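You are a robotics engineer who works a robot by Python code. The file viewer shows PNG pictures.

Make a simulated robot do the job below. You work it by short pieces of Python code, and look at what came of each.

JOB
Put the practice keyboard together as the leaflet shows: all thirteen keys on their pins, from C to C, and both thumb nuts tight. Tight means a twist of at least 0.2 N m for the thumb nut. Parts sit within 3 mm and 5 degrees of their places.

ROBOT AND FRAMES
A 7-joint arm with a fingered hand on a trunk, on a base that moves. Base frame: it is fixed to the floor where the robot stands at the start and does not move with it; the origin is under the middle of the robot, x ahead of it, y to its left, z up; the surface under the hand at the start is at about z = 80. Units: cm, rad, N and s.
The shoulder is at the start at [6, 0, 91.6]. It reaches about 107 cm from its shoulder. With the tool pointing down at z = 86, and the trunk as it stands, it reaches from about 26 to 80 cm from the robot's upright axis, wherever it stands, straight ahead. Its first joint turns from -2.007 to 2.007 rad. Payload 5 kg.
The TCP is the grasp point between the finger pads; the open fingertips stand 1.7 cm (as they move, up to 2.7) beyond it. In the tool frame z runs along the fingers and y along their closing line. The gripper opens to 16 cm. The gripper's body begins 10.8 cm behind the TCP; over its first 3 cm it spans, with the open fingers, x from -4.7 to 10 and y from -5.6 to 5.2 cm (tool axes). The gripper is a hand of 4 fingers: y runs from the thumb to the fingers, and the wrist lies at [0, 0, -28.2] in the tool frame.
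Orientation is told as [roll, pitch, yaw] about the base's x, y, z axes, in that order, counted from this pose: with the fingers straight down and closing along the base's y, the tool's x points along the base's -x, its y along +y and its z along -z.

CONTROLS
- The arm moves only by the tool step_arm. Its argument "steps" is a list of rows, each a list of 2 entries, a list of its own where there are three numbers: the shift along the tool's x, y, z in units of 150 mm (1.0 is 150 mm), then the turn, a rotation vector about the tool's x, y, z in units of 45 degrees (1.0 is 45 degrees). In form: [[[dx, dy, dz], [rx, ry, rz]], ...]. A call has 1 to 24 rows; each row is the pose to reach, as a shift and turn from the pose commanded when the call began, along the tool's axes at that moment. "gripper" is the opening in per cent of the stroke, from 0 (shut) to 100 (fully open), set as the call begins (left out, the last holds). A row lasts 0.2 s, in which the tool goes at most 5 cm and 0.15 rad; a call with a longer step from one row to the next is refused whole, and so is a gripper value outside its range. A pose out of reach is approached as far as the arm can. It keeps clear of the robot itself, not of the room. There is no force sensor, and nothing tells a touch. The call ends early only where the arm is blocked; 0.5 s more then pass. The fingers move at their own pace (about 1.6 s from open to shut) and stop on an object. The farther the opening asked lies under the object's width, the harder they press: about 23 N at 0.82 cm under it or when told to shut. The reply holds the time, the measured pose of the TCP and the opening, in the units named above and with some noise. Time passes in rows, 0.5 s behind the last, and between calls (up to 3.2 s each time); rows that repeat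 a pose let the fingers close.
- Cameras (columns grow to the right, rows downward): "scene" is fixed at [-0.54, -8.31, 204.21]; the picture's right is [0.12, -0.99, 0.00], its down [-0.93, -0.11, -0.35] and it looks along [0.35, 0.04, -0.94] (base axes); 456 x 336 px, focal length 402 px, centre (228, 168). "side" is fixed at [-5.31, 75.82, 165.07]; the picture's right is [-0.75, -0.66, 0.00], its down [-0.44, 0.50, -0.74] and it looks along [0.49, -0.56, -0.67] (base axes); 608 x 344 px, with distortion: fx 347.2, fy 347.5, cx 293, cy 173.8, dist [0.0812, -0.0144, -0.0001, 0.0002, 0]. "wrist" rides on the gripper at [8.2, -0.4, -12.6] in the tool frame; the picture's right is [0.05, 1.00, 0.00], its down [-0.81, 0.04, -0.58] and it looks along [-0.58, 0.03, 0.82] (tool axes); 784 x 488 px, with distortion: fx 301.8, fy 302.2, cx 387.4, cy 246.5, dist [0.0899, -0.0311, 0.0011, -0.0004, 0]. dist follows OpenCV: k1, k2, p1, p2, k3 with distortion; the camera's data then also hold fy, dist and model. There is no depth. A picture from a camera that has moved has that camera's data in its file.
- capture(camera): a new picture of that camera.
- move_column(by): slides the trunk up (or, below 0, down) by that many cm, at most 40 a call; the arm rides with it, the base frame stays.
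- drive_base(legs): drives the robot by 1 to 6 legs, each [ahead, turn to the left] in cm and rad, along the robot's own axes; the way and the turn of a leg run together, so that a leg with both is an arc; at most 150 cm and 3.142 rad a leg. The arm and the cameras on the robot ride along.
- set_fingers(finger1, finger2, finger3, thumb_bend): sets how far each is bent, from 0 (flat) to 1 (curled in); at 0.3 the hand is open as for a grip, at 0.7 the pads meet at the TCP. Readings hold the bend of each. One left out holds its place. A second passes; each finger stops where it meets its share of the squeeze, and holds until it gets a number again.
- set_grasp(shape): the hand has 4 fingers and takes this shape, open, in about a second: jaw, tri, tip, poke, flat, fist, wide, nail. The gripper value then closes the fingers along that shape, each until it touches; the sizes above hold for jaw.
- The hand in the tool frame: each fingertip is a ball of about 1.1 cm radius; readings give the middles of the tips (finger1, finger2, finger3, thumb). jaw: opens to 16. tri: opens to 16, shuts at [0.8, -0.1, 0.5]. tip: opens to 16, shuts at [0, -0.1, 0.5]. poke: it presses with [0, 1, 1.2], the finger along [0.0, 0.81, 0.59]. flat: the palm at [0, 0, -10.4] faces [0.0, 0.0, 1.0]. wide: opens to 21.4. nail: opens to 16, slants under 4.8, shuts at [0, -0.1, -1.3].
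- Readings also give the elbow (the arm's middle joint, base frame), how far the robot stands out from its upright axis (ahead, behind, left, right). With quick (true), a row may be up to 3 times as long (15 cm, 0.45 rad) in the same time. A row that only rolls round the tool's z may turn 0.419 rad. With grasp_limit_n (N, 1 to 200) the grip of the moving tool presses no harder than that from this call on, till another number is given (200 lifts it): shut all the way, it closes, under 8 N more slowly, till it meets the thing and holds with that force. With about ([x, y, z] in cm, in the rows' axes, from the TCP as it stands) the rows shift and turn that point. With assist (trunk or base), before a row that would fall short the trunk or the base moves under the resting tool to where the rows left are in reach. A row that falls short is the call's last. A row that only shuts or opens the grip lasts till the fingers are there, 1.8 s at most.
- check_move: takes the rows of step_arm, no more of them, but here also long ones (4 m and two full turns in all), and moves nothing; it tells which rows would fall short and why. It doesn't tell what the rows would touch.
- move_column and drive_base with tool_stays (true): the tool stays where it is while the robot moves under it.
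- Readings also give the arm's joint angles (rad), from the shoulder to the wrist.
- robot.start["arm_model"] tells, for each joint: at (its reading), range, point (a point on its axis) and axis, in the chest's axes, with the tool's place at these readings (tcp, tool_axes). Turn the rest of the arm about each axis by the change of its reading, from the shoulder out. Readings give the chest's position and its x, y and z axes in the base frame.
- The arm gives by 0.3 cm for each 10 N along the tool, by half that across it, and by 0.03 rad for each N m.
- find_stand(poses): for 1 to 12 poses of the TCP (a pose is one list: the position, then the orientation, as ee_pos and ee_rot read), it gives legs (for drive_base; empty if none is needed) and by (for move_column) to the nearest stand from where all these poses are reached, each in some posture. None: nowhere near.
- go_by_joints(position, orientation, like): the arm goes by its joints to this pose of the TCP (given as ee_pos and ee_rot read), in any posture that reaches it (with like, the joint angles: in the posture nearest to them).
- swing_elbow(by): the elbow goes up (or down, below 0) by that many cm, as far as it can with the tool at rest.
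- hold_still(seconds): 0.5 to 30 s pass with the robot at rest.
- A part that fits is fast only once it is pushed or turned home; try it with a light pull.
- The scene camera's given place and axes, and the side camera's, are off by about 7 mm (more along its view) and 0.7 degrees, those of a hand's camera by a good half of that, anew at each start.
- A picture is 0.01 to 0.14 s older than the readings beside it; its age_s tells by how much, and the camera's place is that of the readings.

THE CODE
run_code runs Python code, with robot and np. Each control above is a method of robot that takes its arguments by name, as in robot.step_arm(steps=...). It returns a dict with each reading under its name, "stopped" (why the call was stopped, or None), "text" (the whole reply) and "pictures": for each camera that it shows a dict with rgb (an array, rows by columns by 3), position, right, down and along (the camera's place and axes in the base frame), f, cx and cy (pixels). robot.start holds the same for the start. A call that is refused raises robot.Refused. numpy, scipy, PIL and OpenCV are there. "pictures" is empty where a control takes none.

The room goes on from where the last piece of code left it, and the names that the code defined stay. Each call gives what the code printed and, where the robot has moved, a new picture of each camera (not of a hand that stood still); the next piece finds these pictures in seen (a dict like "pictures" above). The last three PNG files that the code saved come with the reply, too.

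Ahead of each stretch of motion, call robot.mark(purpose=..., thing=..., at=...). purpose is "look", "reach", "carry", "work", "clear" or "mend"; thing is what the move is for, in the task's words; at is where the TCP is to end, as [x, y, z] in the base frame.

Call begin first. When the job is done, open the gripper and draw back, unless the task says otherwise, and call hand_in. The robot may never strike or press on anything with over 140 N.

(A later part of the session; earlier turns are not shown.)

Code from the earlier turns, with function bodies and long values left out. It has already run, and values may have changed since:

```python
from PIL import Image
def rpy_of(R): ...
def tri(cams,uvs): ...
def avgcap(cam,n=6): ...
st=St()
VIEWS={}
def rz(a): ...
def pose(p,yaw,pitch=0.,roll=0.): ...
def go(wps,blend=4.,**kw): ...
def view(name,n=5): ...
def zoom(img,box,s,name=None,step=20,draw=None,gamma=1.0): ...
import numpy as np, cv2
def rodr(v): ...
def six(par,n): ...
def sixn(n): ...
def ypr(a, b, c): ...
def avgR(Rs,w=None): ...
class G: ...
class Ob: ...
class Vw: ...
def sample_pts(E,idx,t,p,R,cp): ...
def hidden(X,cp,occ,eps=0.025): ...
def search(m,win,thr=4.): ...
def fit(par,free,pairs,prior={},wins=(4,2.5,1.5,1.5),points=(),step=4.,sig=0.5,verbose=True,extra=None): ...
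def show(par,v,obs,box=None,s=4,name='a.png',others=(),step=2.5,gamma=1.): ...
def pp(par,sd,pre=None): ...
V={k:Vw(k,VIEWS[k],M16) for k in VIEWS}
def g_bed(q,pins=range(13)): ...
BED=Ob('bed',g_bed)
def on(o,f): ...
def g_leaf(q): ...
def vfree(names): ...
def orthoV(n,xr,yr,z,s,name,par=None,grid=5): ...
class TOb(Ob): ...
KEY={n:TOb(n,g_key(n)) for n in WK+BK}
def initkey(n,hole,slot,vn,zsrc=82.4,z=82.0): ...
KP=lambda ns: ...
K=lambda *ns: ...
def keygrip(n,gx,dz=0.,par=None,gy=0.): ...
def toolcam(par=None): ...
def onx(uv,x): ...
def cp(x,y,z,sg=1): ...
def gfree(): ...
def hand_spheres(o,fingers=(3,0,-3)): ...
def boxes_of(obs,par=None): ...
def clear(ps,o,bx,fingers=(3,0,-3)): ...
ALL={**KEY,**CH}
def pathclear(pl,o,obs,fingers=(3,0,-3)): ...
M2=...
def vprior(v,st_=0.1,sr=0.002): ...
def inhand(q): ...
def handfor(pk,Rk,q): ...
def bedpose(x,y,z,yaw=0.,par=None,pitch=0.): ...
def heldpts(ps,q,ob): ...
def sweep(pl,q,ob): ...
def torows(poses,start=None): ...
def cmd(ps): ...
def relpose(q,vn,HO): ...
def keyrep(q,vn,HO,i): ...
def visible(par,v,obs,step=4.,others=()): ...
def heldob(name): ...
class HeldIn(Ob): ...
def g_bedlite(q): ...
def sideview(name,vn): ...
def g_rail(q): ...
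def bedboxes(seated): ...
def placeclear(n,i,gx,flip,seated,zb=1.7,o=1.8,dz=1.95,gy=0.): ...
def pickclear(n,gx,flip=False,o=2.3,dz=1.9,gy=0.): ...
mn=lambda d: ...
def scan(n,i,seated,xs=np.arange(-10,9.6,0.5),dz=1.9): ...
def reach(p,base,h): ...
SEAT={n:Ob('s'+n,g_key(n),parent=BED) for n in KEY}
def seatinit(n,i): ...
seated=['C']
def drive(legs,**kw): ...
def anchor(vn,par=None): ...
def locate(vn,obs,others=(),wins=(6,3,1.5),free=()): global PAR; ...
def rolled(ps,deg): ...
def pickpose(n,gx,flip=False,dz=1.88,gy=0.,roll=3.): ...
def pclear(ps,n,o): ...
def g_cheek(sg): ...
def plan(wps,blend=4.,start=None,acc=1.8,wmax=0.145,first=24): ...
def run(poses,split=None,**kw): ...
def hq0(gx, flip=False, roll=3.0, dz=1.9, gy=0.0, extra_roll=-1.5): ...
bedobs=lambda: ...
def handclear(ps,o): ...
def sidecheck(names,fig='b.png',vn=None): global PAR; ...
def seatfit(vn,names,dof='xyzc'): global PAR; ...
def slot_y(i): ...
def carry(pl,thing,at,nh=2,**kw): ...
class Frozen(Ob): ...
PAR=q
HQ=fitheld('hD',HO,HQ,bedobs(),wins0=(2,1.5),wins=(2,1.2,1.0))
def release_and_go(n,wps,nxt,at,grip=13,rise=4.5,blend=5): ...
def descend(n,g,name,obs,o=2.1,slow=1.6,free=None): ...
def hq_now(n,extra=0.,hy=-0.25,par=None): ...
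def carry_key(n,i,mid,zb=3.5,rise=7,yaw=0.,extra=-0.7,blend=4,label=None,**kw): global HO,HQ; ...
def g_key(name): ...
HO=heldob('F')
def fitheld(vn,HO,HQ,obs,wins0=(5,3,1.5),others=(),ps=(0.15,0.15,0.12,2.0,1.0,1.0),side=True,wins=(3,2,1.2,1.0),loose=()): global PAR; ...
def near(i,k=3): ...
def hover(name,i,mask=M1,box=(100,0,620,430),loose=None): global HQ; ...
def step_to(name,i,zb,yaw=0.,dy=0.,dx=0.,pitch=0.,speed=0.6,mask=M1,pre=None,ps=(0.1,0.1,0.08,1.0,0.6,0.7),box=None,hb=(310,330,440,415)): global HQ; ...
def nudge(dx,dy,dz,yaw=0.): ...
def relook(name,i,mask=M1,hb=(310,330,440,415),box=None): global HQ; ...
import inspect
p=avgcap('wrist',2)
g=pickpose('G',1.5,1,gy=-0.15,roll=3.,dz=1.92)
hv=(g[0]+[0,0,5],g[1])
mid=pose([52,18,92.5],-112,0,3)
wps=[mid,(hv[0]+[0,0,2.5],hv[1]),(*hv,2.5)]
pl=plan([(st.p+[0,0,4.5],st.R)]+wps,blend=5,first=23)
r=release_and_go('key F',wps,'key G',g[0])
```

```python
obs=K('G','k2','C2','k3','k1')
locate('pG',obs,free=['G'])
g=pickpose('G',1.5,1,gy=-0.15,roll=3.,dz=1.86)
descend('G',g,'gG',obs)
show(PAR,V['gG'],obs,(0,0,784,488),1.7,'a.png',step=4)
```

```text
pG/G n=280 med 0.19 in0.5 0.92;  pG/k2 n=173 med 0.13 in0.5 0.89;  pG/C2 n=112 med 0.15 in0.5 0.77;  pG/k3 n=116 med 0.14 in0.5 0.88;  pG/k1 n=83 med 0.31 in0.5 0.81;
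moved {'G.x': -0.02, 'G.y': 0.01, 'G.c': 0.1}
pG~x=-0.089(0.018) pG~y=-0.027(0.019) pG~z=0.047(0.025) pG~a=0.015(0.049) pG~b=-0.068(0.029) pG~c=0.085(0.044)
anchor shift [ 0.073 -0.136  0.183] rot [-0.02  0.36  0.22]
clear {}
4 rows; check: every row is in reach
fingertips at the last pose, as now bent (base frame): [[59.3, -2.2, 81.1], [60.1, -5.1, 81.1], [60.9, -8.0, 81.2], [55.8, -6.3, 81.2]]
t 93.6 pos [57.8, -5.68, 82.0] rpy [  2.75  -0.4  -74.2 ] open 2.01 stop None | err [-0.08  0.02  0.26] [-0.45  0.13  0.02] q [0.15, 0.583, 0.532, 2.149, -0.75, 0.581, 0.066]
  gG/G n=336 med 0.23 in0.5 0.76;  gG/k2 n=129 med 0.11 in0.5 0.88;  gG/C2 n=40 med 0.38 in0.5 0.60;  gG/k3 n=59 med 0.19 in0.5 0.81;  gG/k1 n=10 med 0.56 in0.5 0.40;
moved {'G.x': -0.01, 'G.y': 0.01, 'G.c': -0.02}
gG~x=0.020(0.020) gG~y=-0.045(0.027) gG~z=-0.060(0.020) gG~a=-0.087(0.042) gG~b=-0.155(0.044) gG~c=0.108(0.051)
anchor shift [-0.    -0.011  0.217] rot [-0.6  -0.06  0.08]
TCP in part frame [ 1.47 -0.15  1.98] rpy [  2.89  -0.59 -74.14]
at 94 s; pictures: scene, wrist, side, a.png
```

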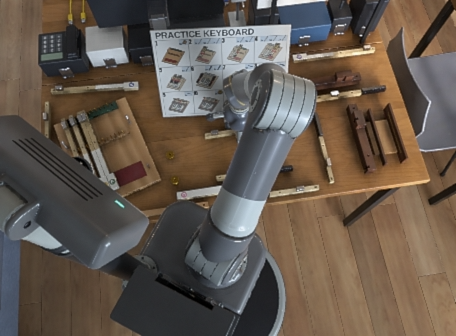

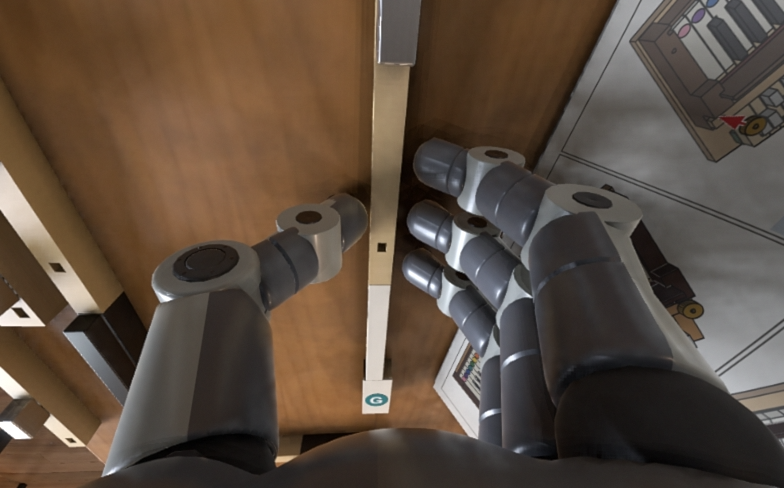

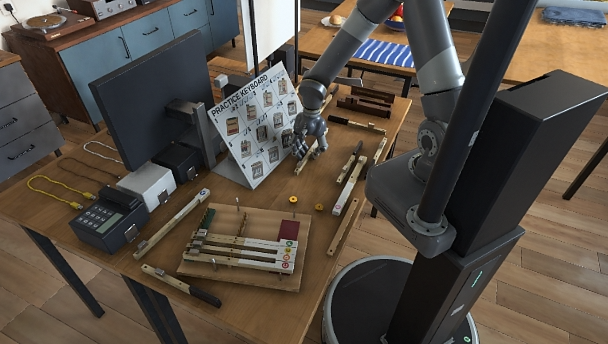

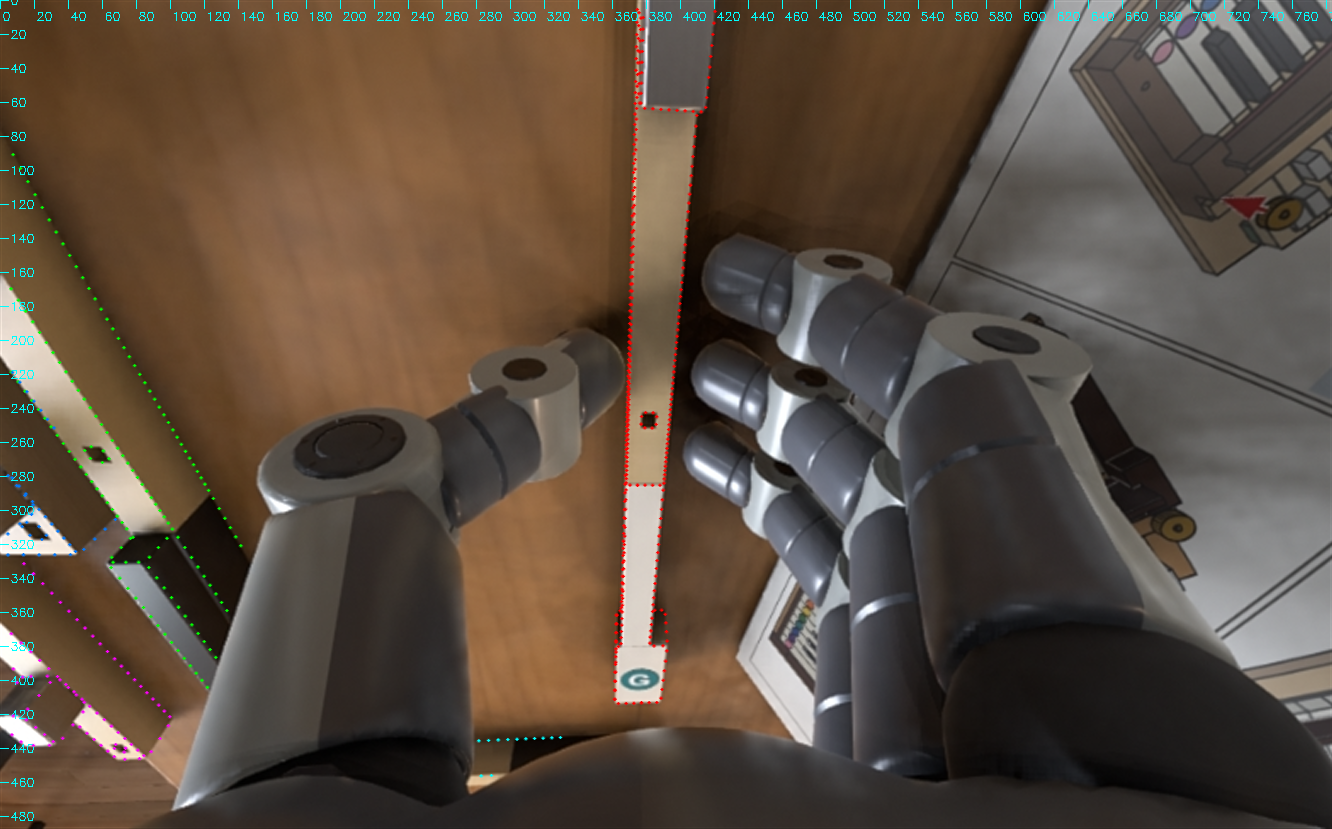

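```python
carry_key('G',7,[pose([51,16,91.5],-110,0,4)],zb=3.5,rise=7)
```

```text
expected in hand [ 1.45 -0.25 -1.9 ] [  3.6  -0.6 179.9]
[15]
15 rows; check: every row is in reach
fingertips at the last pose, as now bent (base frame): [[53.7, 38.1, 87.7], [51.1, 36.6, 87.9], [48.6, 35.0, 87.9], [48.9, 40.3, 87.8]]
held part/hand to leaflet 1.9, to shoulder axis 29.0
t 98.0 pos [50.12, 38.7, 88.43] rpy [   3.44   -0.17 -148.63] open 0.91 stop None | err [0.39 0.32 0.06] [ 0.35 -0.28 -0.15] q [-0.902, 0.681, 0.436, 1.681, -0.7, 1.049, 1.923]
H.x=1.460(0.007) H.y=-0.285(0.013) H.z=-1.874(0.010) H.a=4.527(0.335) H.b=-0.175(0.037) H.c=180.549(0.042) hG~x=-0.058(0.007) hG~y=-0.038(0.005) hG~z=-0.083(0.004) hG~a=0.019(0.022) hG~b=0.030(0.021) hG~c=0.002(0.025)
H:0.31 bed:0.20 sC:0.19 sE:0.16 sD:0.15 sF:0.33 k5:0.29 H:0.21
  E x 0.06 | y: front 0.03, -12.5 0.02, hole 0.01, slot -0.01
  D x 0.05 | y: front -0.08, -12.5 -0.07, hole -0.02, slot 0.02
  F x 0.07 | y: front -0.07, -12.5 -0.05, hole -0.02, slot 0.00
hole [0.377 0.059 3.467] slot [0.376 0.16  3.457] head [ 0.377 -0.093  3.483] rpy [1.17 0.05 0.5 ]
anchor shift [ 0.31   0.202 -0.049] rot [ 0.41 -0.21 -0.16]
at 98 s; pictures: scene, wrist, side, a.png
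```

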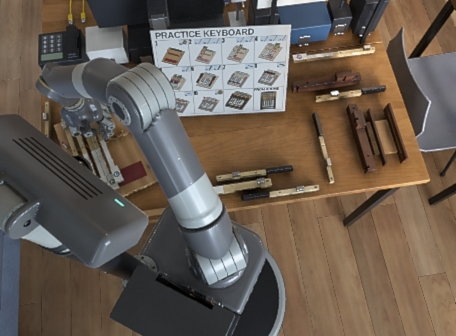

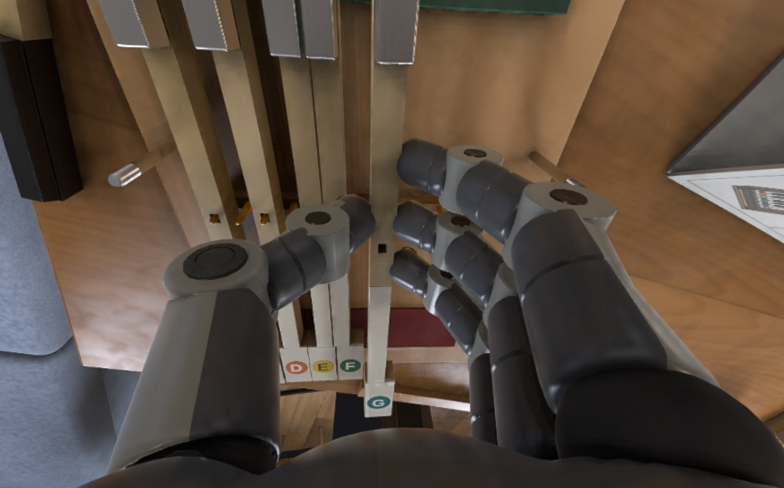

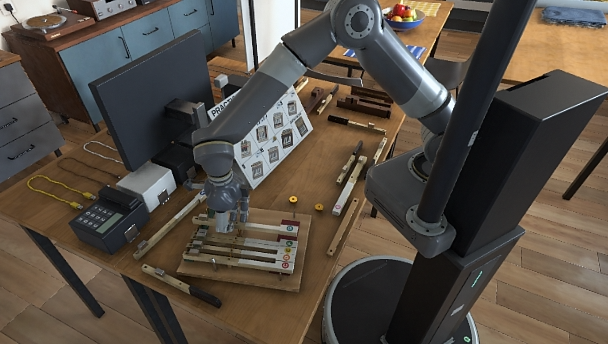

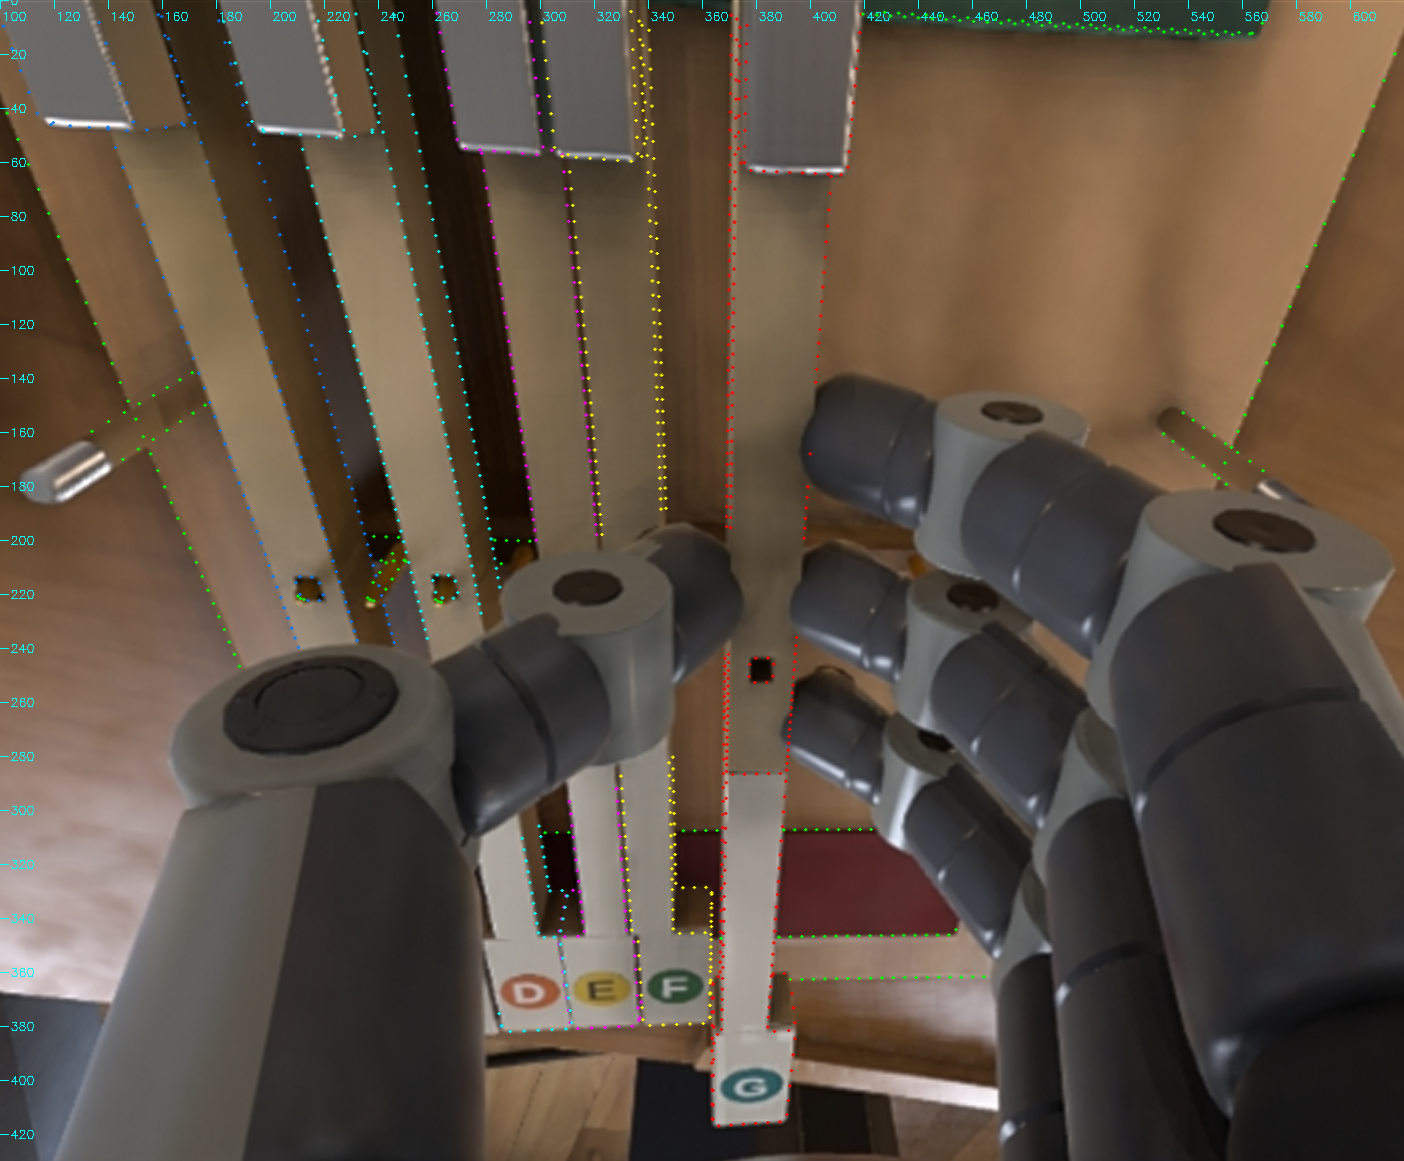

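```python
step_to('sG1',7,2.55,yaw=0.1,dx=0.03,speed=0.8)
```

```text
hand clearance {'pins': (0.74, 'T'), 'F': (0.87, 'T')}
t 98.9 pos [49.76, 38.23, 87.54] rpy [ 4.4100e+00 -1.1000e-01 -1.4903e+02] open 0.9 stop None | err [-0.   -0.15  0.13] [0.11 0.05 0.01] q [-0.908, 0.691, 0.44, 1.693, -0.733, 1.042, 1.967]
H.x=1.463(0.007) H.y=-0.292(0.012) H.z=-1.876(0.010) H.a=4.646(0.311) H.b=-0.134(0.037) H.c=180.814(0.040) sG1~x=-0.035(0.005) sG1~y=-0.032(0.003) sG1~z=-0.036(0.004) sG1~a=-0.004(0.021) sG1~b=-0.026(0.019) sG1~c=-0.028(0.016)
H:0.34 bed:0.15 sC:0.20 sE:0.16 sD:0.15 sF:0.34 k5:0.28 H:0.18
  F x 0.07 | y: front -0.06, -12.5 -0.05, hole -0.02, slot 0.00
hole [-0.039 -0.09   2.6  ] slot [-0.039 -0.02   2.59 ] head [-0.038 -0.196  2.616] rpy [0.18 0.05 0.35]
anchor shift [-0.005 -0.119  0.053] rot [ 0.05  0.02 -0.01]
at 99 s; pictures: scene, wrist, side, a.png
```

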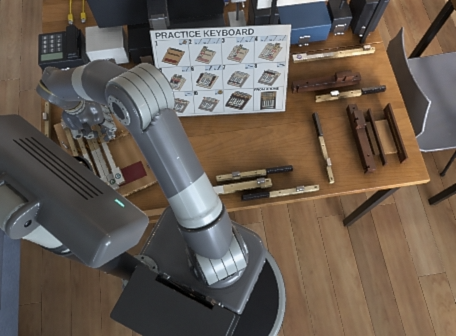

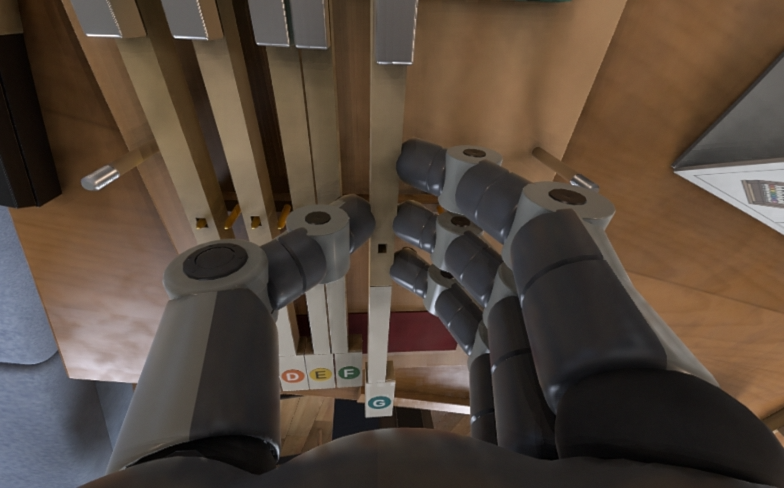

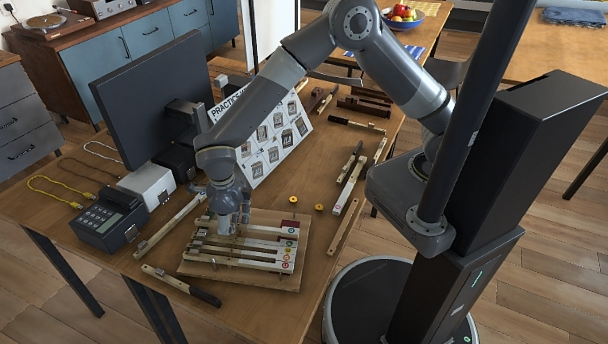

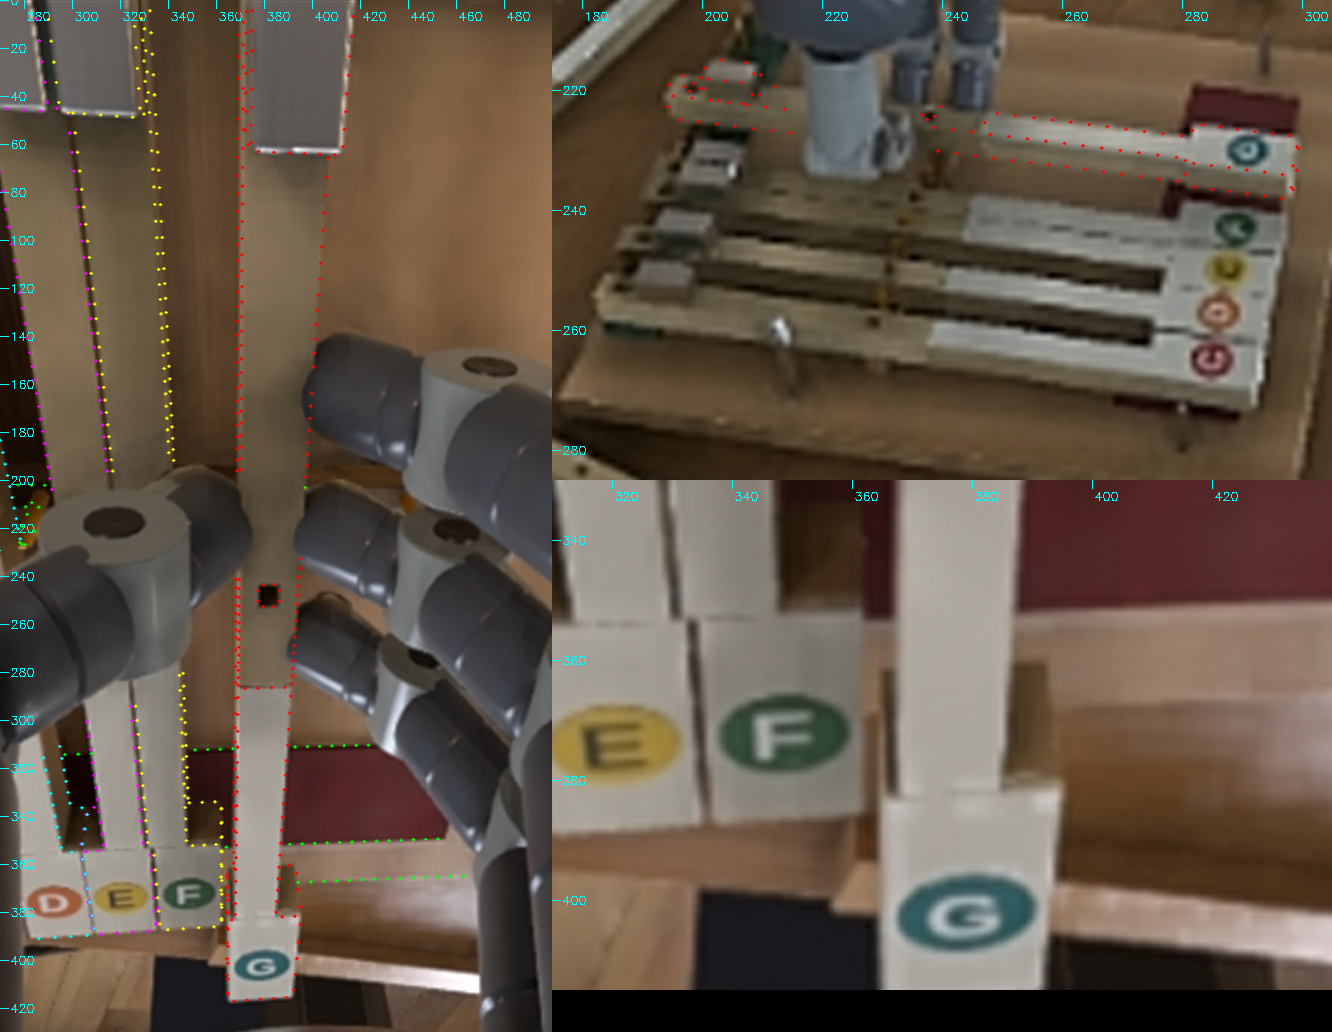

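```python
robot.mark(purpose='carry',thing='key G',at=list(map(float,st.p-[0,0,0.9])))
step_to('sG2',7,1.68,yaw=0.15,dx=0.03,dy=0.0,speed=0.5,pre=2.45)
```

```text
hand clearance {'pins': (0.24, 'T'), 'E': (0.95, 'T'), 'F': (0.04, 'T')}
t 99.6 pos [49.76, 38.39, 86.43] rpy [   4.41   -0.23 -149.03] open 0.9 stop None | err [-0.01  0.02 -0.12] [0.12 0.26 0.22] q [-0.916, 0.709, 0.433, 1.689, -0.735, 1.026, 1.981]
H.x=1.461(0.006) H.y=-0.290(0.012) H.z=-1.873(0.010) H.a=4.564(0.308) H.b=-0.155(0.037) H.c=180.585(0.039) sG2~x=-0.006(0.005) sG2~y=0.038(0.003) sG2~z=0.192(0.004) sG2~a=0.026(0.019) sG2~b=-0.074(0.018) sG2~c=-0.029(0.016)
H:0.35 bed:0.13 sC:0.19 sE:0.17 sD:0.17 sF:0.38 k5:0.29 H:0.23
  F x 0.07 | y: front -0.06, -12.5 -0.05, hole -0.02, slot 0.00
hole [0.092 0.041 1.798] slot [0.092 0.054 1.801] head [0.092 0.022 1.794] rpy [ 0.07 -0.01  0.06]
anchor shift [0.03  0.067 0.114] rot [0.12 0.1  0.14]
at 100 s; pictures: scene, wrist, side, a.png
```

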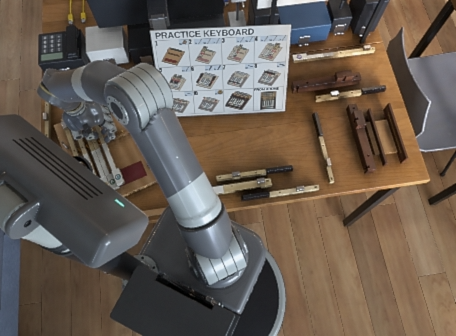

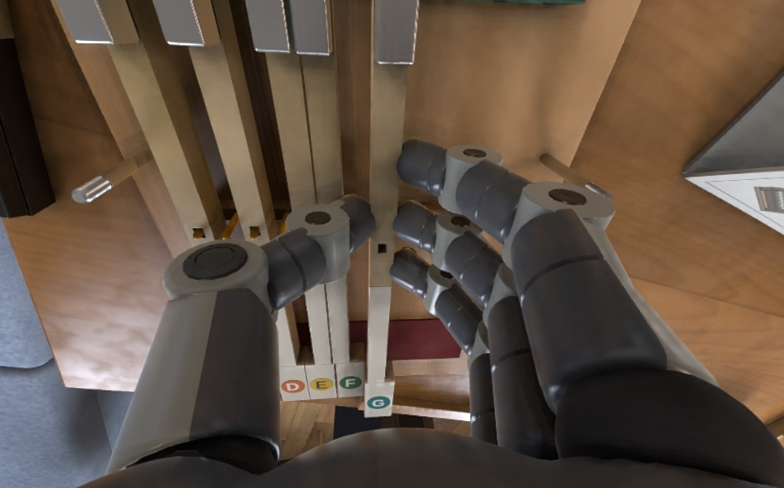

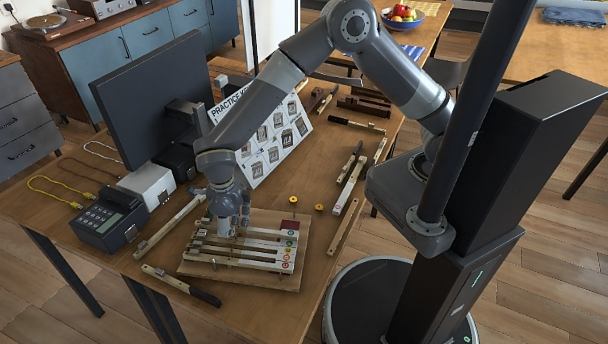

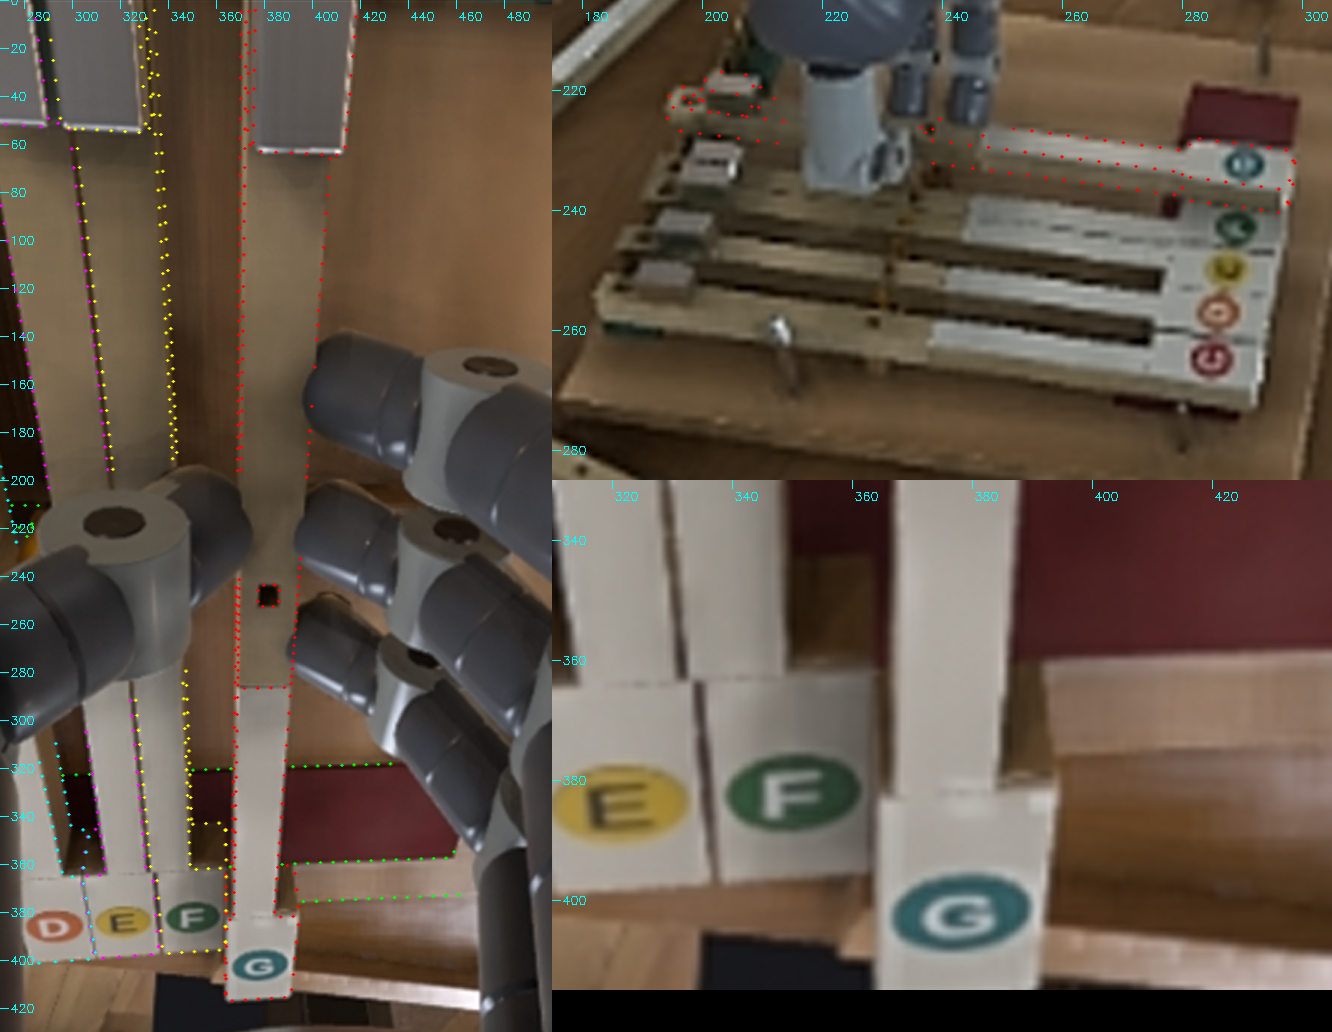

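```python
print(list(V.keys()))
sc=V['scene'] if 'scene' in V else None
Image.fromarray(zoom(V['scene'].img,(30,0,180,110),9,None)).save('a.png')
Image.fromarray(zoom(V['side'].img,(60,20,260,270),5,None)).save('b.png')
```

```text
['w0', 'L1', 'L2', 'K1', 'K2', 'sc1', 'sd0', 'sc0', 'sd1', 'pC', 'gC', 'hC0', 'hC1', 'hC2', 'hC3', 'hC3s', 'hC4', 'hC4s', 'aC', 'pE0', 'pE', 'gE', 'hE', 'hEs', 'hE2', 'hE2s', 'hE3', 'hE3s', 'aE', 'side_now', 'pD', 'gD', 'hD', 'hDs', 'hD2', 'hD2s', 'hD3', 'hD3s', 'pG0', 'pF', 'gF', 'hF', 'hFs', 'hF2', 'hF2s', 'hF3', 'hF3s', 'hF4', 'hF4s', 'hF5', 'hF5s', 'hF6', 'hF6s', 'pG', 'gG', 'hG', 'hGs', 'sG1', 'sG1s', 'sG2', 'sG2s']
Traceback (most recent call last):
  File "code69", line 3, in <module>
    Image.fromarray(zoom(V['scene'].img,(30,0,180,110),9,None)).save('a.png')
                         ~^^^^^^^^^
KeyError: 'scene'
at 100 s; pictures: none, as the robot has not moved
```

```python
Image.fromarray(zoom(V['sc1'].img,(30,0,180,110),9,None)).save('a.png')
Image.fromarray(zoom(V['side_now'].img,(50,20,260,270),5,None)).save('b.png')
Image.fromarray(zoom(V['aE'].img,(0,0,784,488),1.7,None)).save('c.png')
```

```text
at 100 s; pictures: a.png, b.png, c.png
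```

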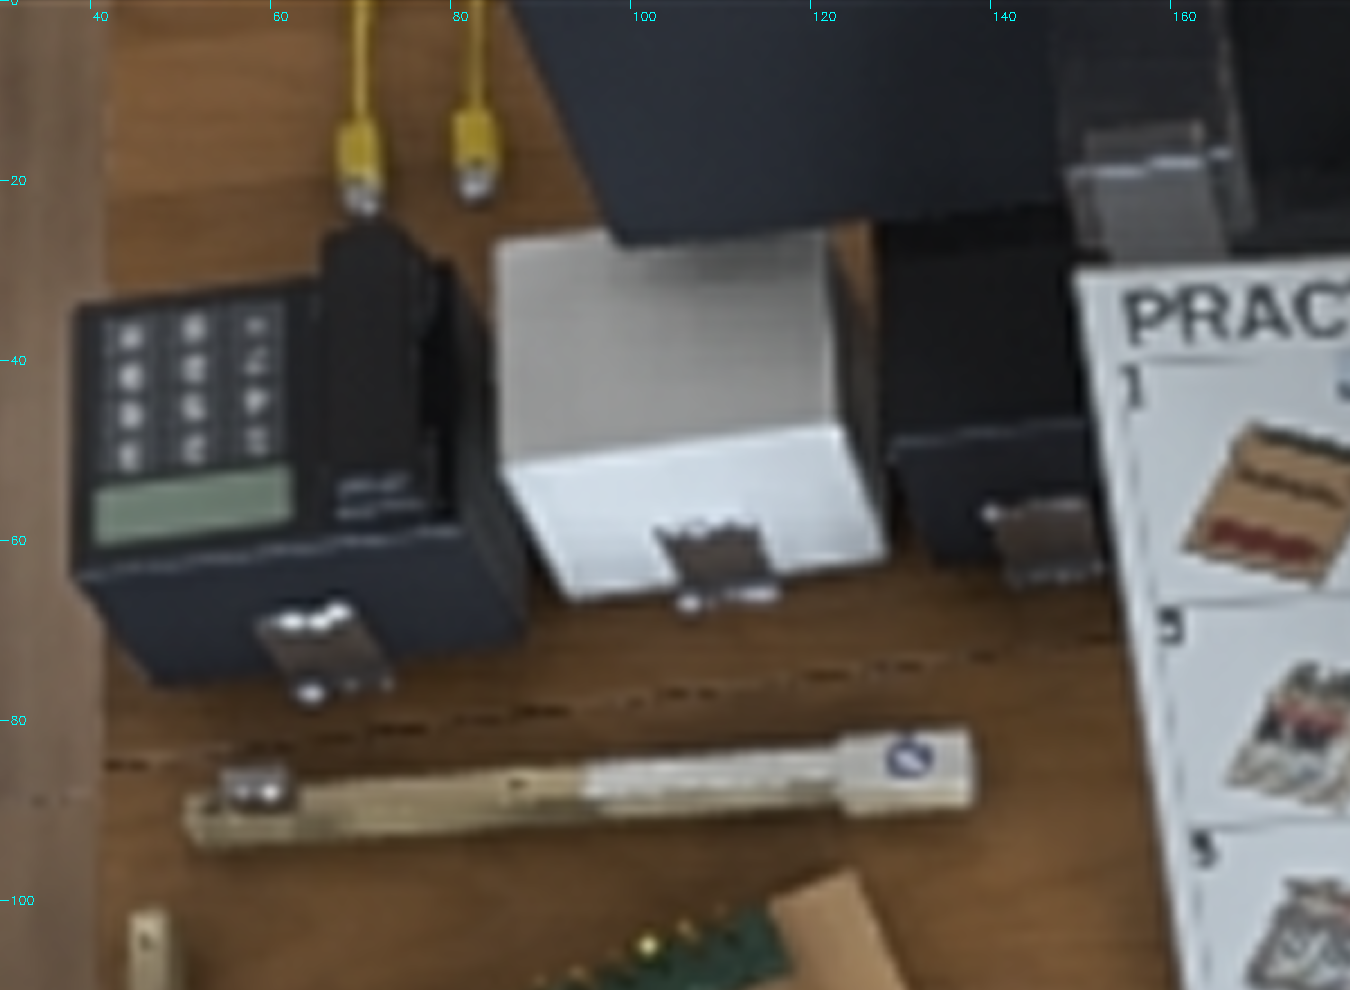

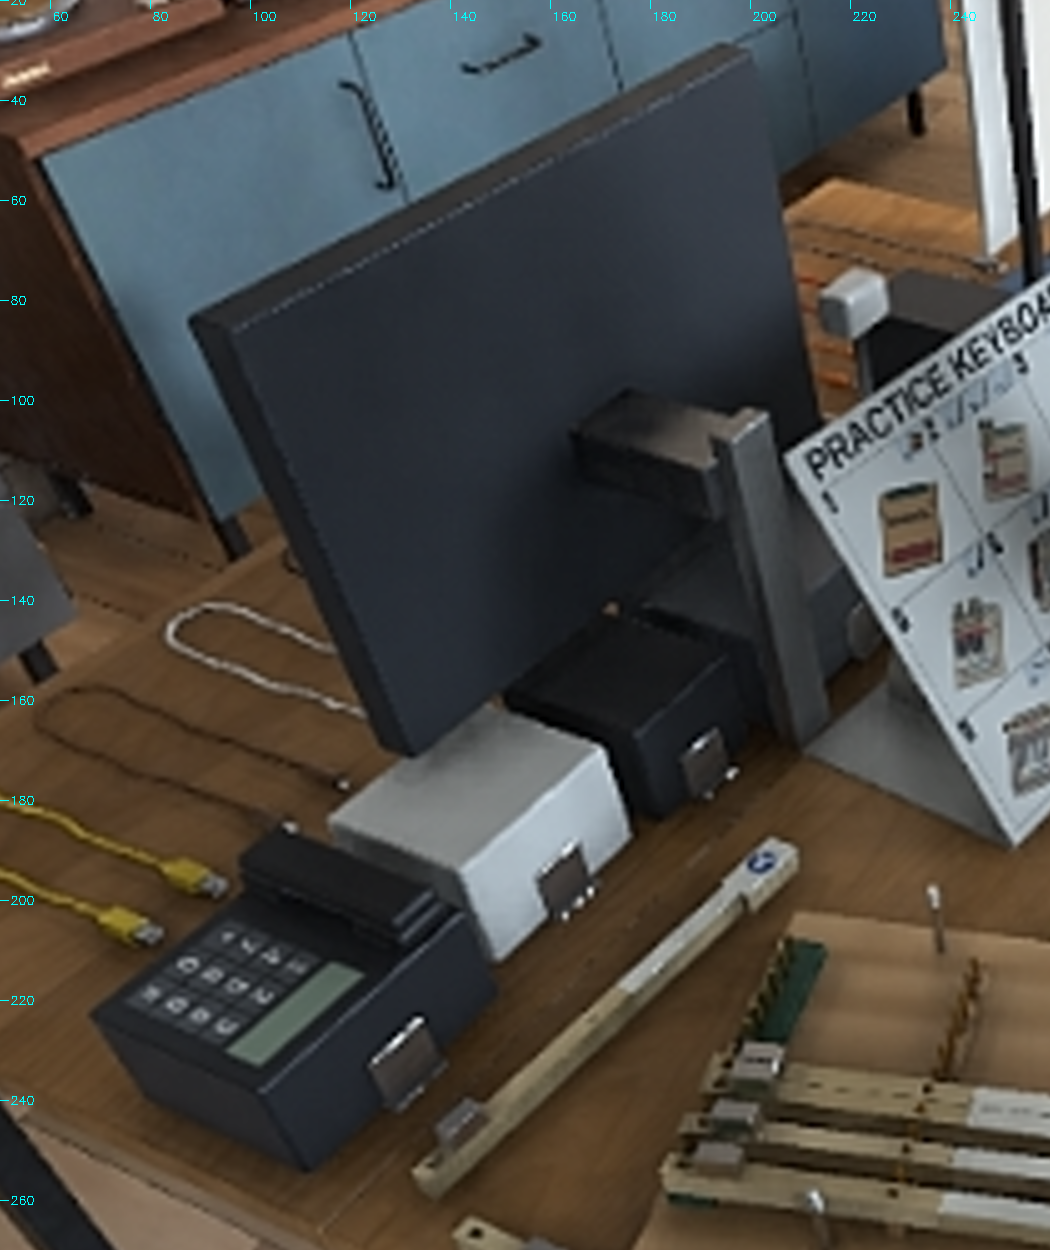

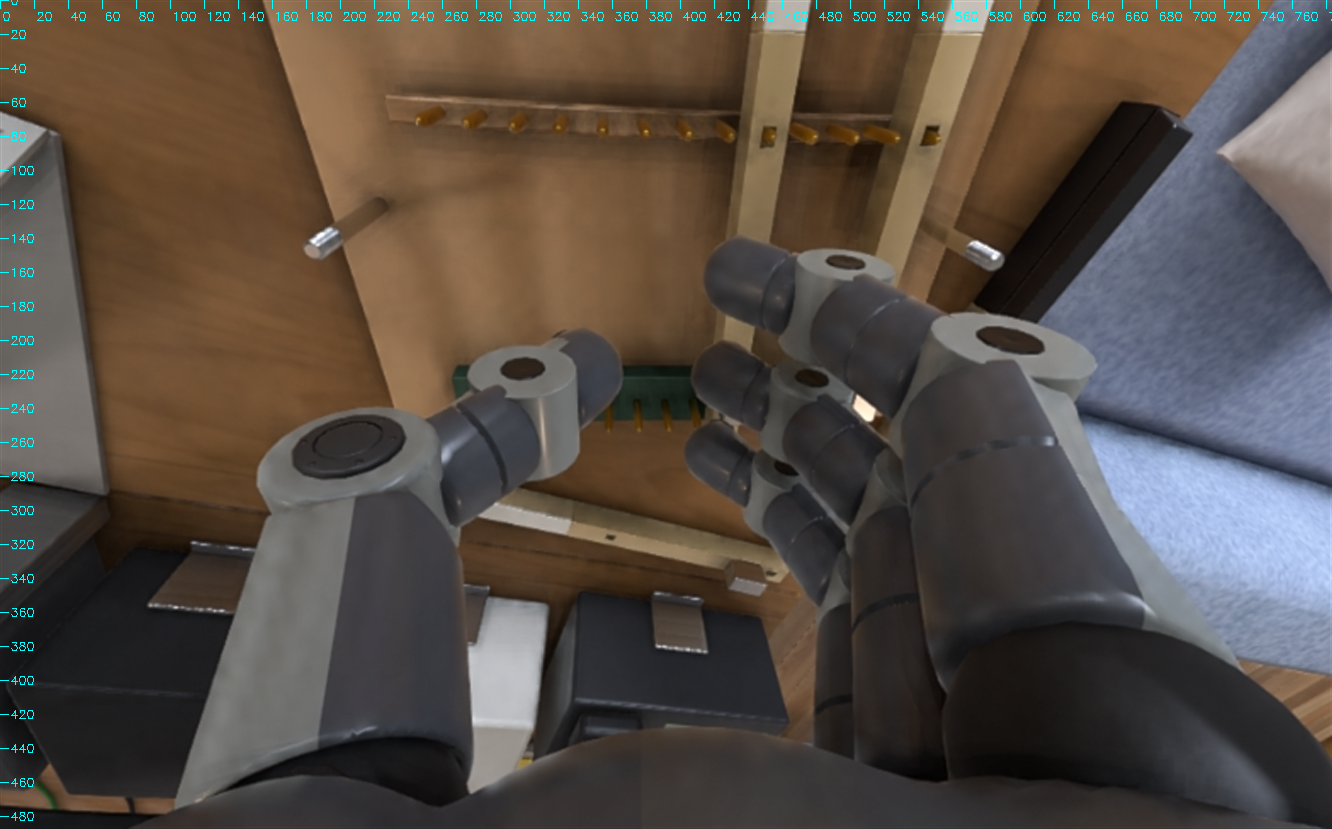

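```python
cs=[V['sc1'].cam(PAR),V['sd1'].cam(PAR)]
pA,RA=KEY['A'].T(PAR)
for nm,a,b in [('phone top L',(38.5,64),(104,240.5)),('phone foot L',(47.5,76),(111.5,254)),('phone foot R',(88,70),(149,217.5)),('white top L',(86,52),(141.5,193.5)),('white top R',(123,47),(170,168.5)),('white foot L',(93,66.5),(149,212.5)),('monitor low L',(99,27),(132,171.5)),('stand top',(149.5,19),(196,109))]:
    X,e=tri(cs,[np.array(a,float),np.array(b,float)]);print(nm,np.round(X,1),np.round(RA.T@(X-pA),1),e)
for gx in(-1.5,1.5):
    g=pickpose('A',gx,1,gy=-0.15);print(gx,g[0],pclear(g,'A',2.1))
print(robot.find_stand(poses=[[*g[0],*rpy_of(g[1])]]))
```

```text
phone top L [72.3 64.4 87. ] [15.  -6.8  7. ] [array([0.44, 1.05]), array([-1.23, -0.74])]
phone foot L [72.4 64.4 80.3] [14.9 -6.9  0.3] [array([-0.04, -0.1 ]), array([0.11, 0.07])]
phone foot R [76.2 50.3 80.5] [ 0.4 -7.9  0.6] [array([0.01, 0.04]), array([-0.04, -0.03])]
white top L [78.3 48.9 88.6] [-1.4 -9.7  8.6] [array([-0.12, -0.32]), array([0.32, 0.21])]
white top R [81.7 36.7 88.5] [-14.  -10.8   8.6] [array([-0.08, -0.23]), array([0.21, 0.15])]
white foot L [78.2 49.1 80.2] [-1.2 -9.6  0.3] [array([-0.1 , -0.28]), array([0.28, 0.18])]
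monitor low L [87.8 46.  90. ] [ -6.1 -18.5  10.1] [array([0.01, 0.04]), array([-0.04, -0.02])]
stand top [ 79.8  23.7 105.9] [-26.4  -6.5  26. ] [array([0.14, 0.42]), array([-0.33, -0.27])]
-1.5 [68.90176418 46.95823693 81.85967482] {}
1.5 [68.33136465 49.90351185 81.85967482] {}
{'stopped': None, 'text': 'legs: [[0.0, 1.107], [16.77, 0.0], [0.0, -1.107]]\nby: 0.0', 'legs': [[0.0, 1.107], [16.77, 0.0], [0.0, -1.107]], 'by': 0.0, 'pictures': {}}
at 100 s; pictures: scene, wrist, side
```

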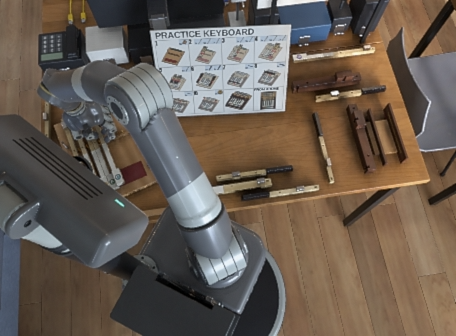

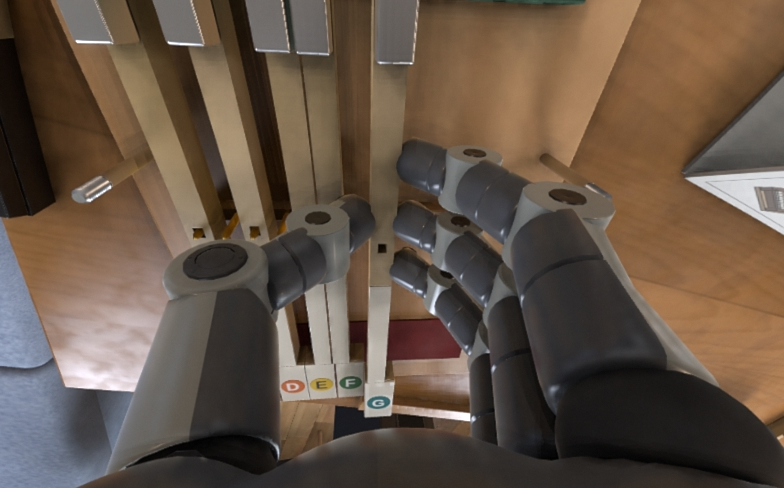

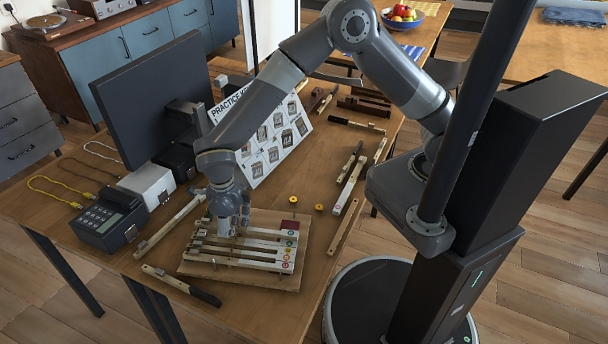

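```python
cs=V['side_now'].cam(PAR);cc=V['sc1'].cam(PAR)
img=avgcap('side',3)['rgb'].copy()
bx,by,bh=st.last['robot x, y, heading']
def rb(x,y,z,b=(bx,by,bh)): return np.array([b[0],b[1],0])+rz(b[2])@np.array([x,y,z])
E1=cc.onz(np.array([428.5,179.5]),80);E2=cc.onz(np.array([255.,196.5]),80);print(E1,E2)
E1=np.ravel(E1);E2=np.ravel(E2);d=(E2-E1)/np.linalg.norm(E2-E1);n=np.array([d[1],-d[0],0]);print('edge normal',np.degrees(np.arctan2(n[1],n[0])),'n',n@E1,'base n',n@[bx,by,0])
Z=zoom(img,(300,60,608,344),4,None)
for z in(30,50,70,80,90):
    for x in(-25,-20,-15,-10,-5,0,5):
        for y,col in((7,(255,0,0)),(-7,(0,255,0))):
            uv=np.ravel(cs.proj(rb(x,y,z)));cv2.circle(Z,(int((uv[0]-300+.5)*4),int((uv[1]-60+.5)*4)),3 if x else 6,col,-1)
Image.fromarray(Z).save('a.png')
```

```text
[ 47.6035094  -69.11472991  80.        ] [ 35.73736511 -13.52983266  80.        ]
edge normal 12.05049459922054 n 32.12518361383137 base n 6.850375052553218
at 100 s; pictures: a.png
```

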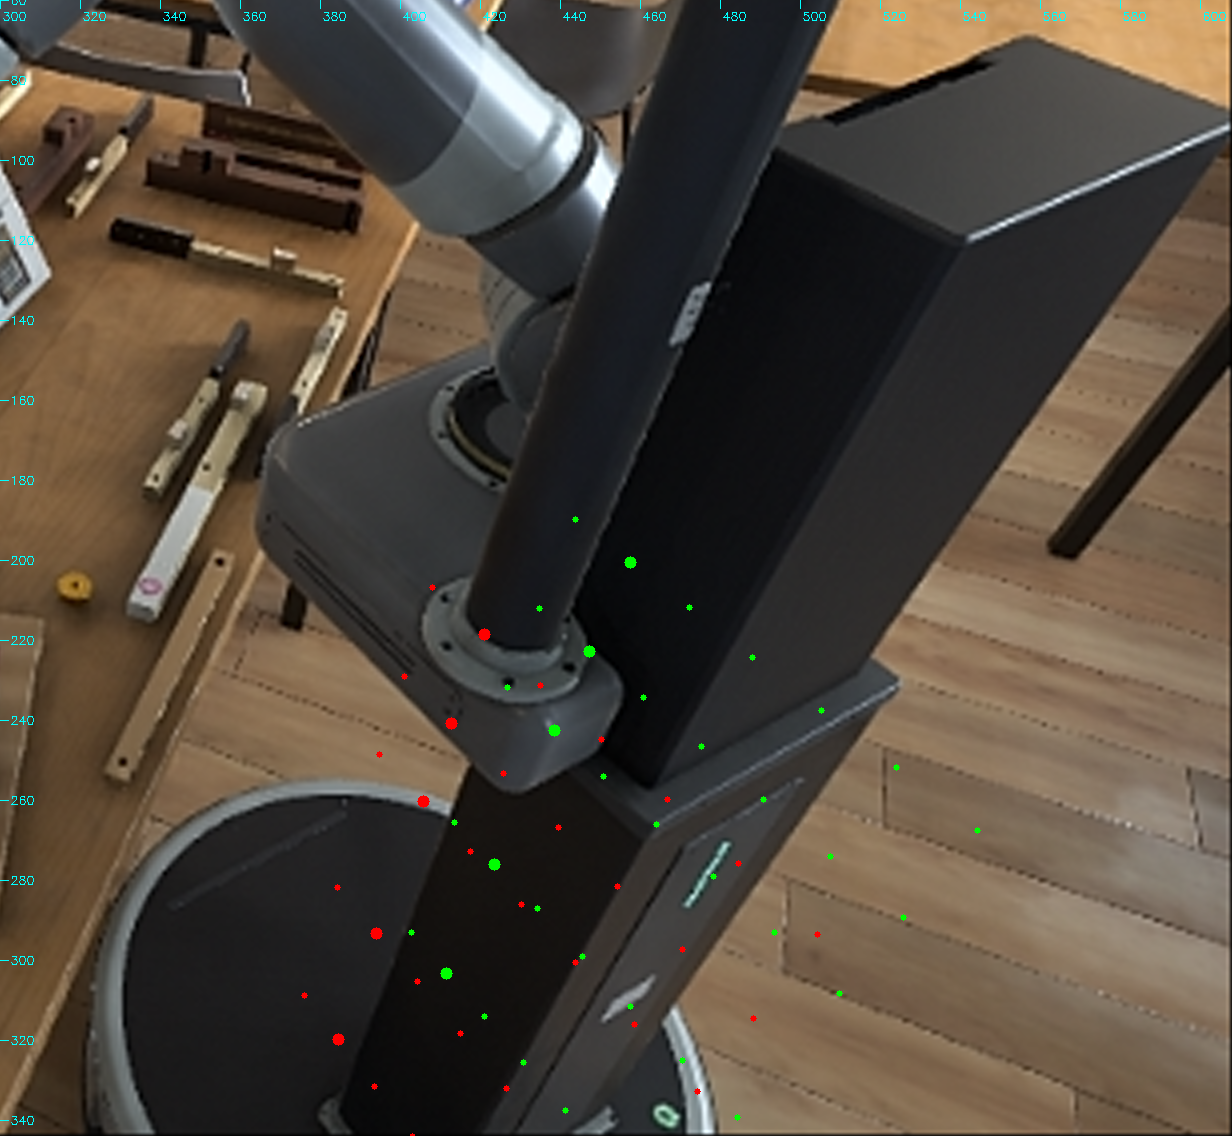

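```python
g=pickpose('A',1.5,1,gy=-0.15,roll=3.,dz=1.86)
bh=st.last['robot x, y, heading'][2];dv=12*np.array([np.cos(bh),np.sin(bh),0])
hv=(g[0]+[0,0,7.5]-dv,g[1])
print(pathclear(plan([(st.p+[0,0,4.5],st.R),hv],blend=5),2.1,[SEAT[n] for n in seated]+K('k5','A')))
r=release_and_go('key G',[hv],'key A',g[0])
if r is not None:
    seated.append('G');seatinit('G',7)
    drive([[12,0]])
    sidecheck(['F','G'])
    view('pA',4);V['pA']=Vw('pA',VIEWS['pA'],M2)
    show(PAR,V['pA'],K('A','k5')+[BED]+[SEAT[n] for n in seated],(0,0,784,488),1.7,'a.png',step=4)
```

```text
{'sE': (0.87, 'T'), 'sF': (0.45, 'T')}
12 rows; check: every row is in reach
fingertips at the last pose, as now bent (base frame): [[57.7, 57.0, 88.6], [58.2, 54.0, 88.6], [58.8, 51.1, 88.6], [55.3, 53.5, 88.7]]
t 101.1 pos [49.85, 38.24, 86.58] rpy [ 4.5300e+00 -1.1000e-01 -1.4903e+02] open 1.95 stop None | err [ 0.05 -0.2  -0.11] [-0.04  0.    0.08] q [-0.915, 0.705, 0.433, 1.693, -0.735, 1.026, 1.979]
t 104.6 pos [57.14, 53.85, 89.16] rpy [  2.92  -0.4  -79.01] open 1.94 stop None | err [ 0.11 -0.09 -0.18] [-0.41  0.    0.03] q [-1.021, 1.065, 0.571, 0.974, -0.983, 1.426, 0.586]
t 105.9 pos [68.25, 49.85, 89.12] rpy [  2.98  -0.29 -79.01] open 1.94 stop None | err [ 0.69  0.34 -0.22] [-0.29 -0.03 -0.03] q [-1.023, 1.065, 0.571, 0.97, -0.981, 1.429, 0.585]
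[ 7.5   -2.32  -0.343] [18.09  -6.8   -0.342] None
F height at head 0.05, balance -0.03, rear -0.08
G height at head 0.01, balance -0.02, rear -0.04
at 106 s; pictures: scene, wrist, side, b.png, a.png
```

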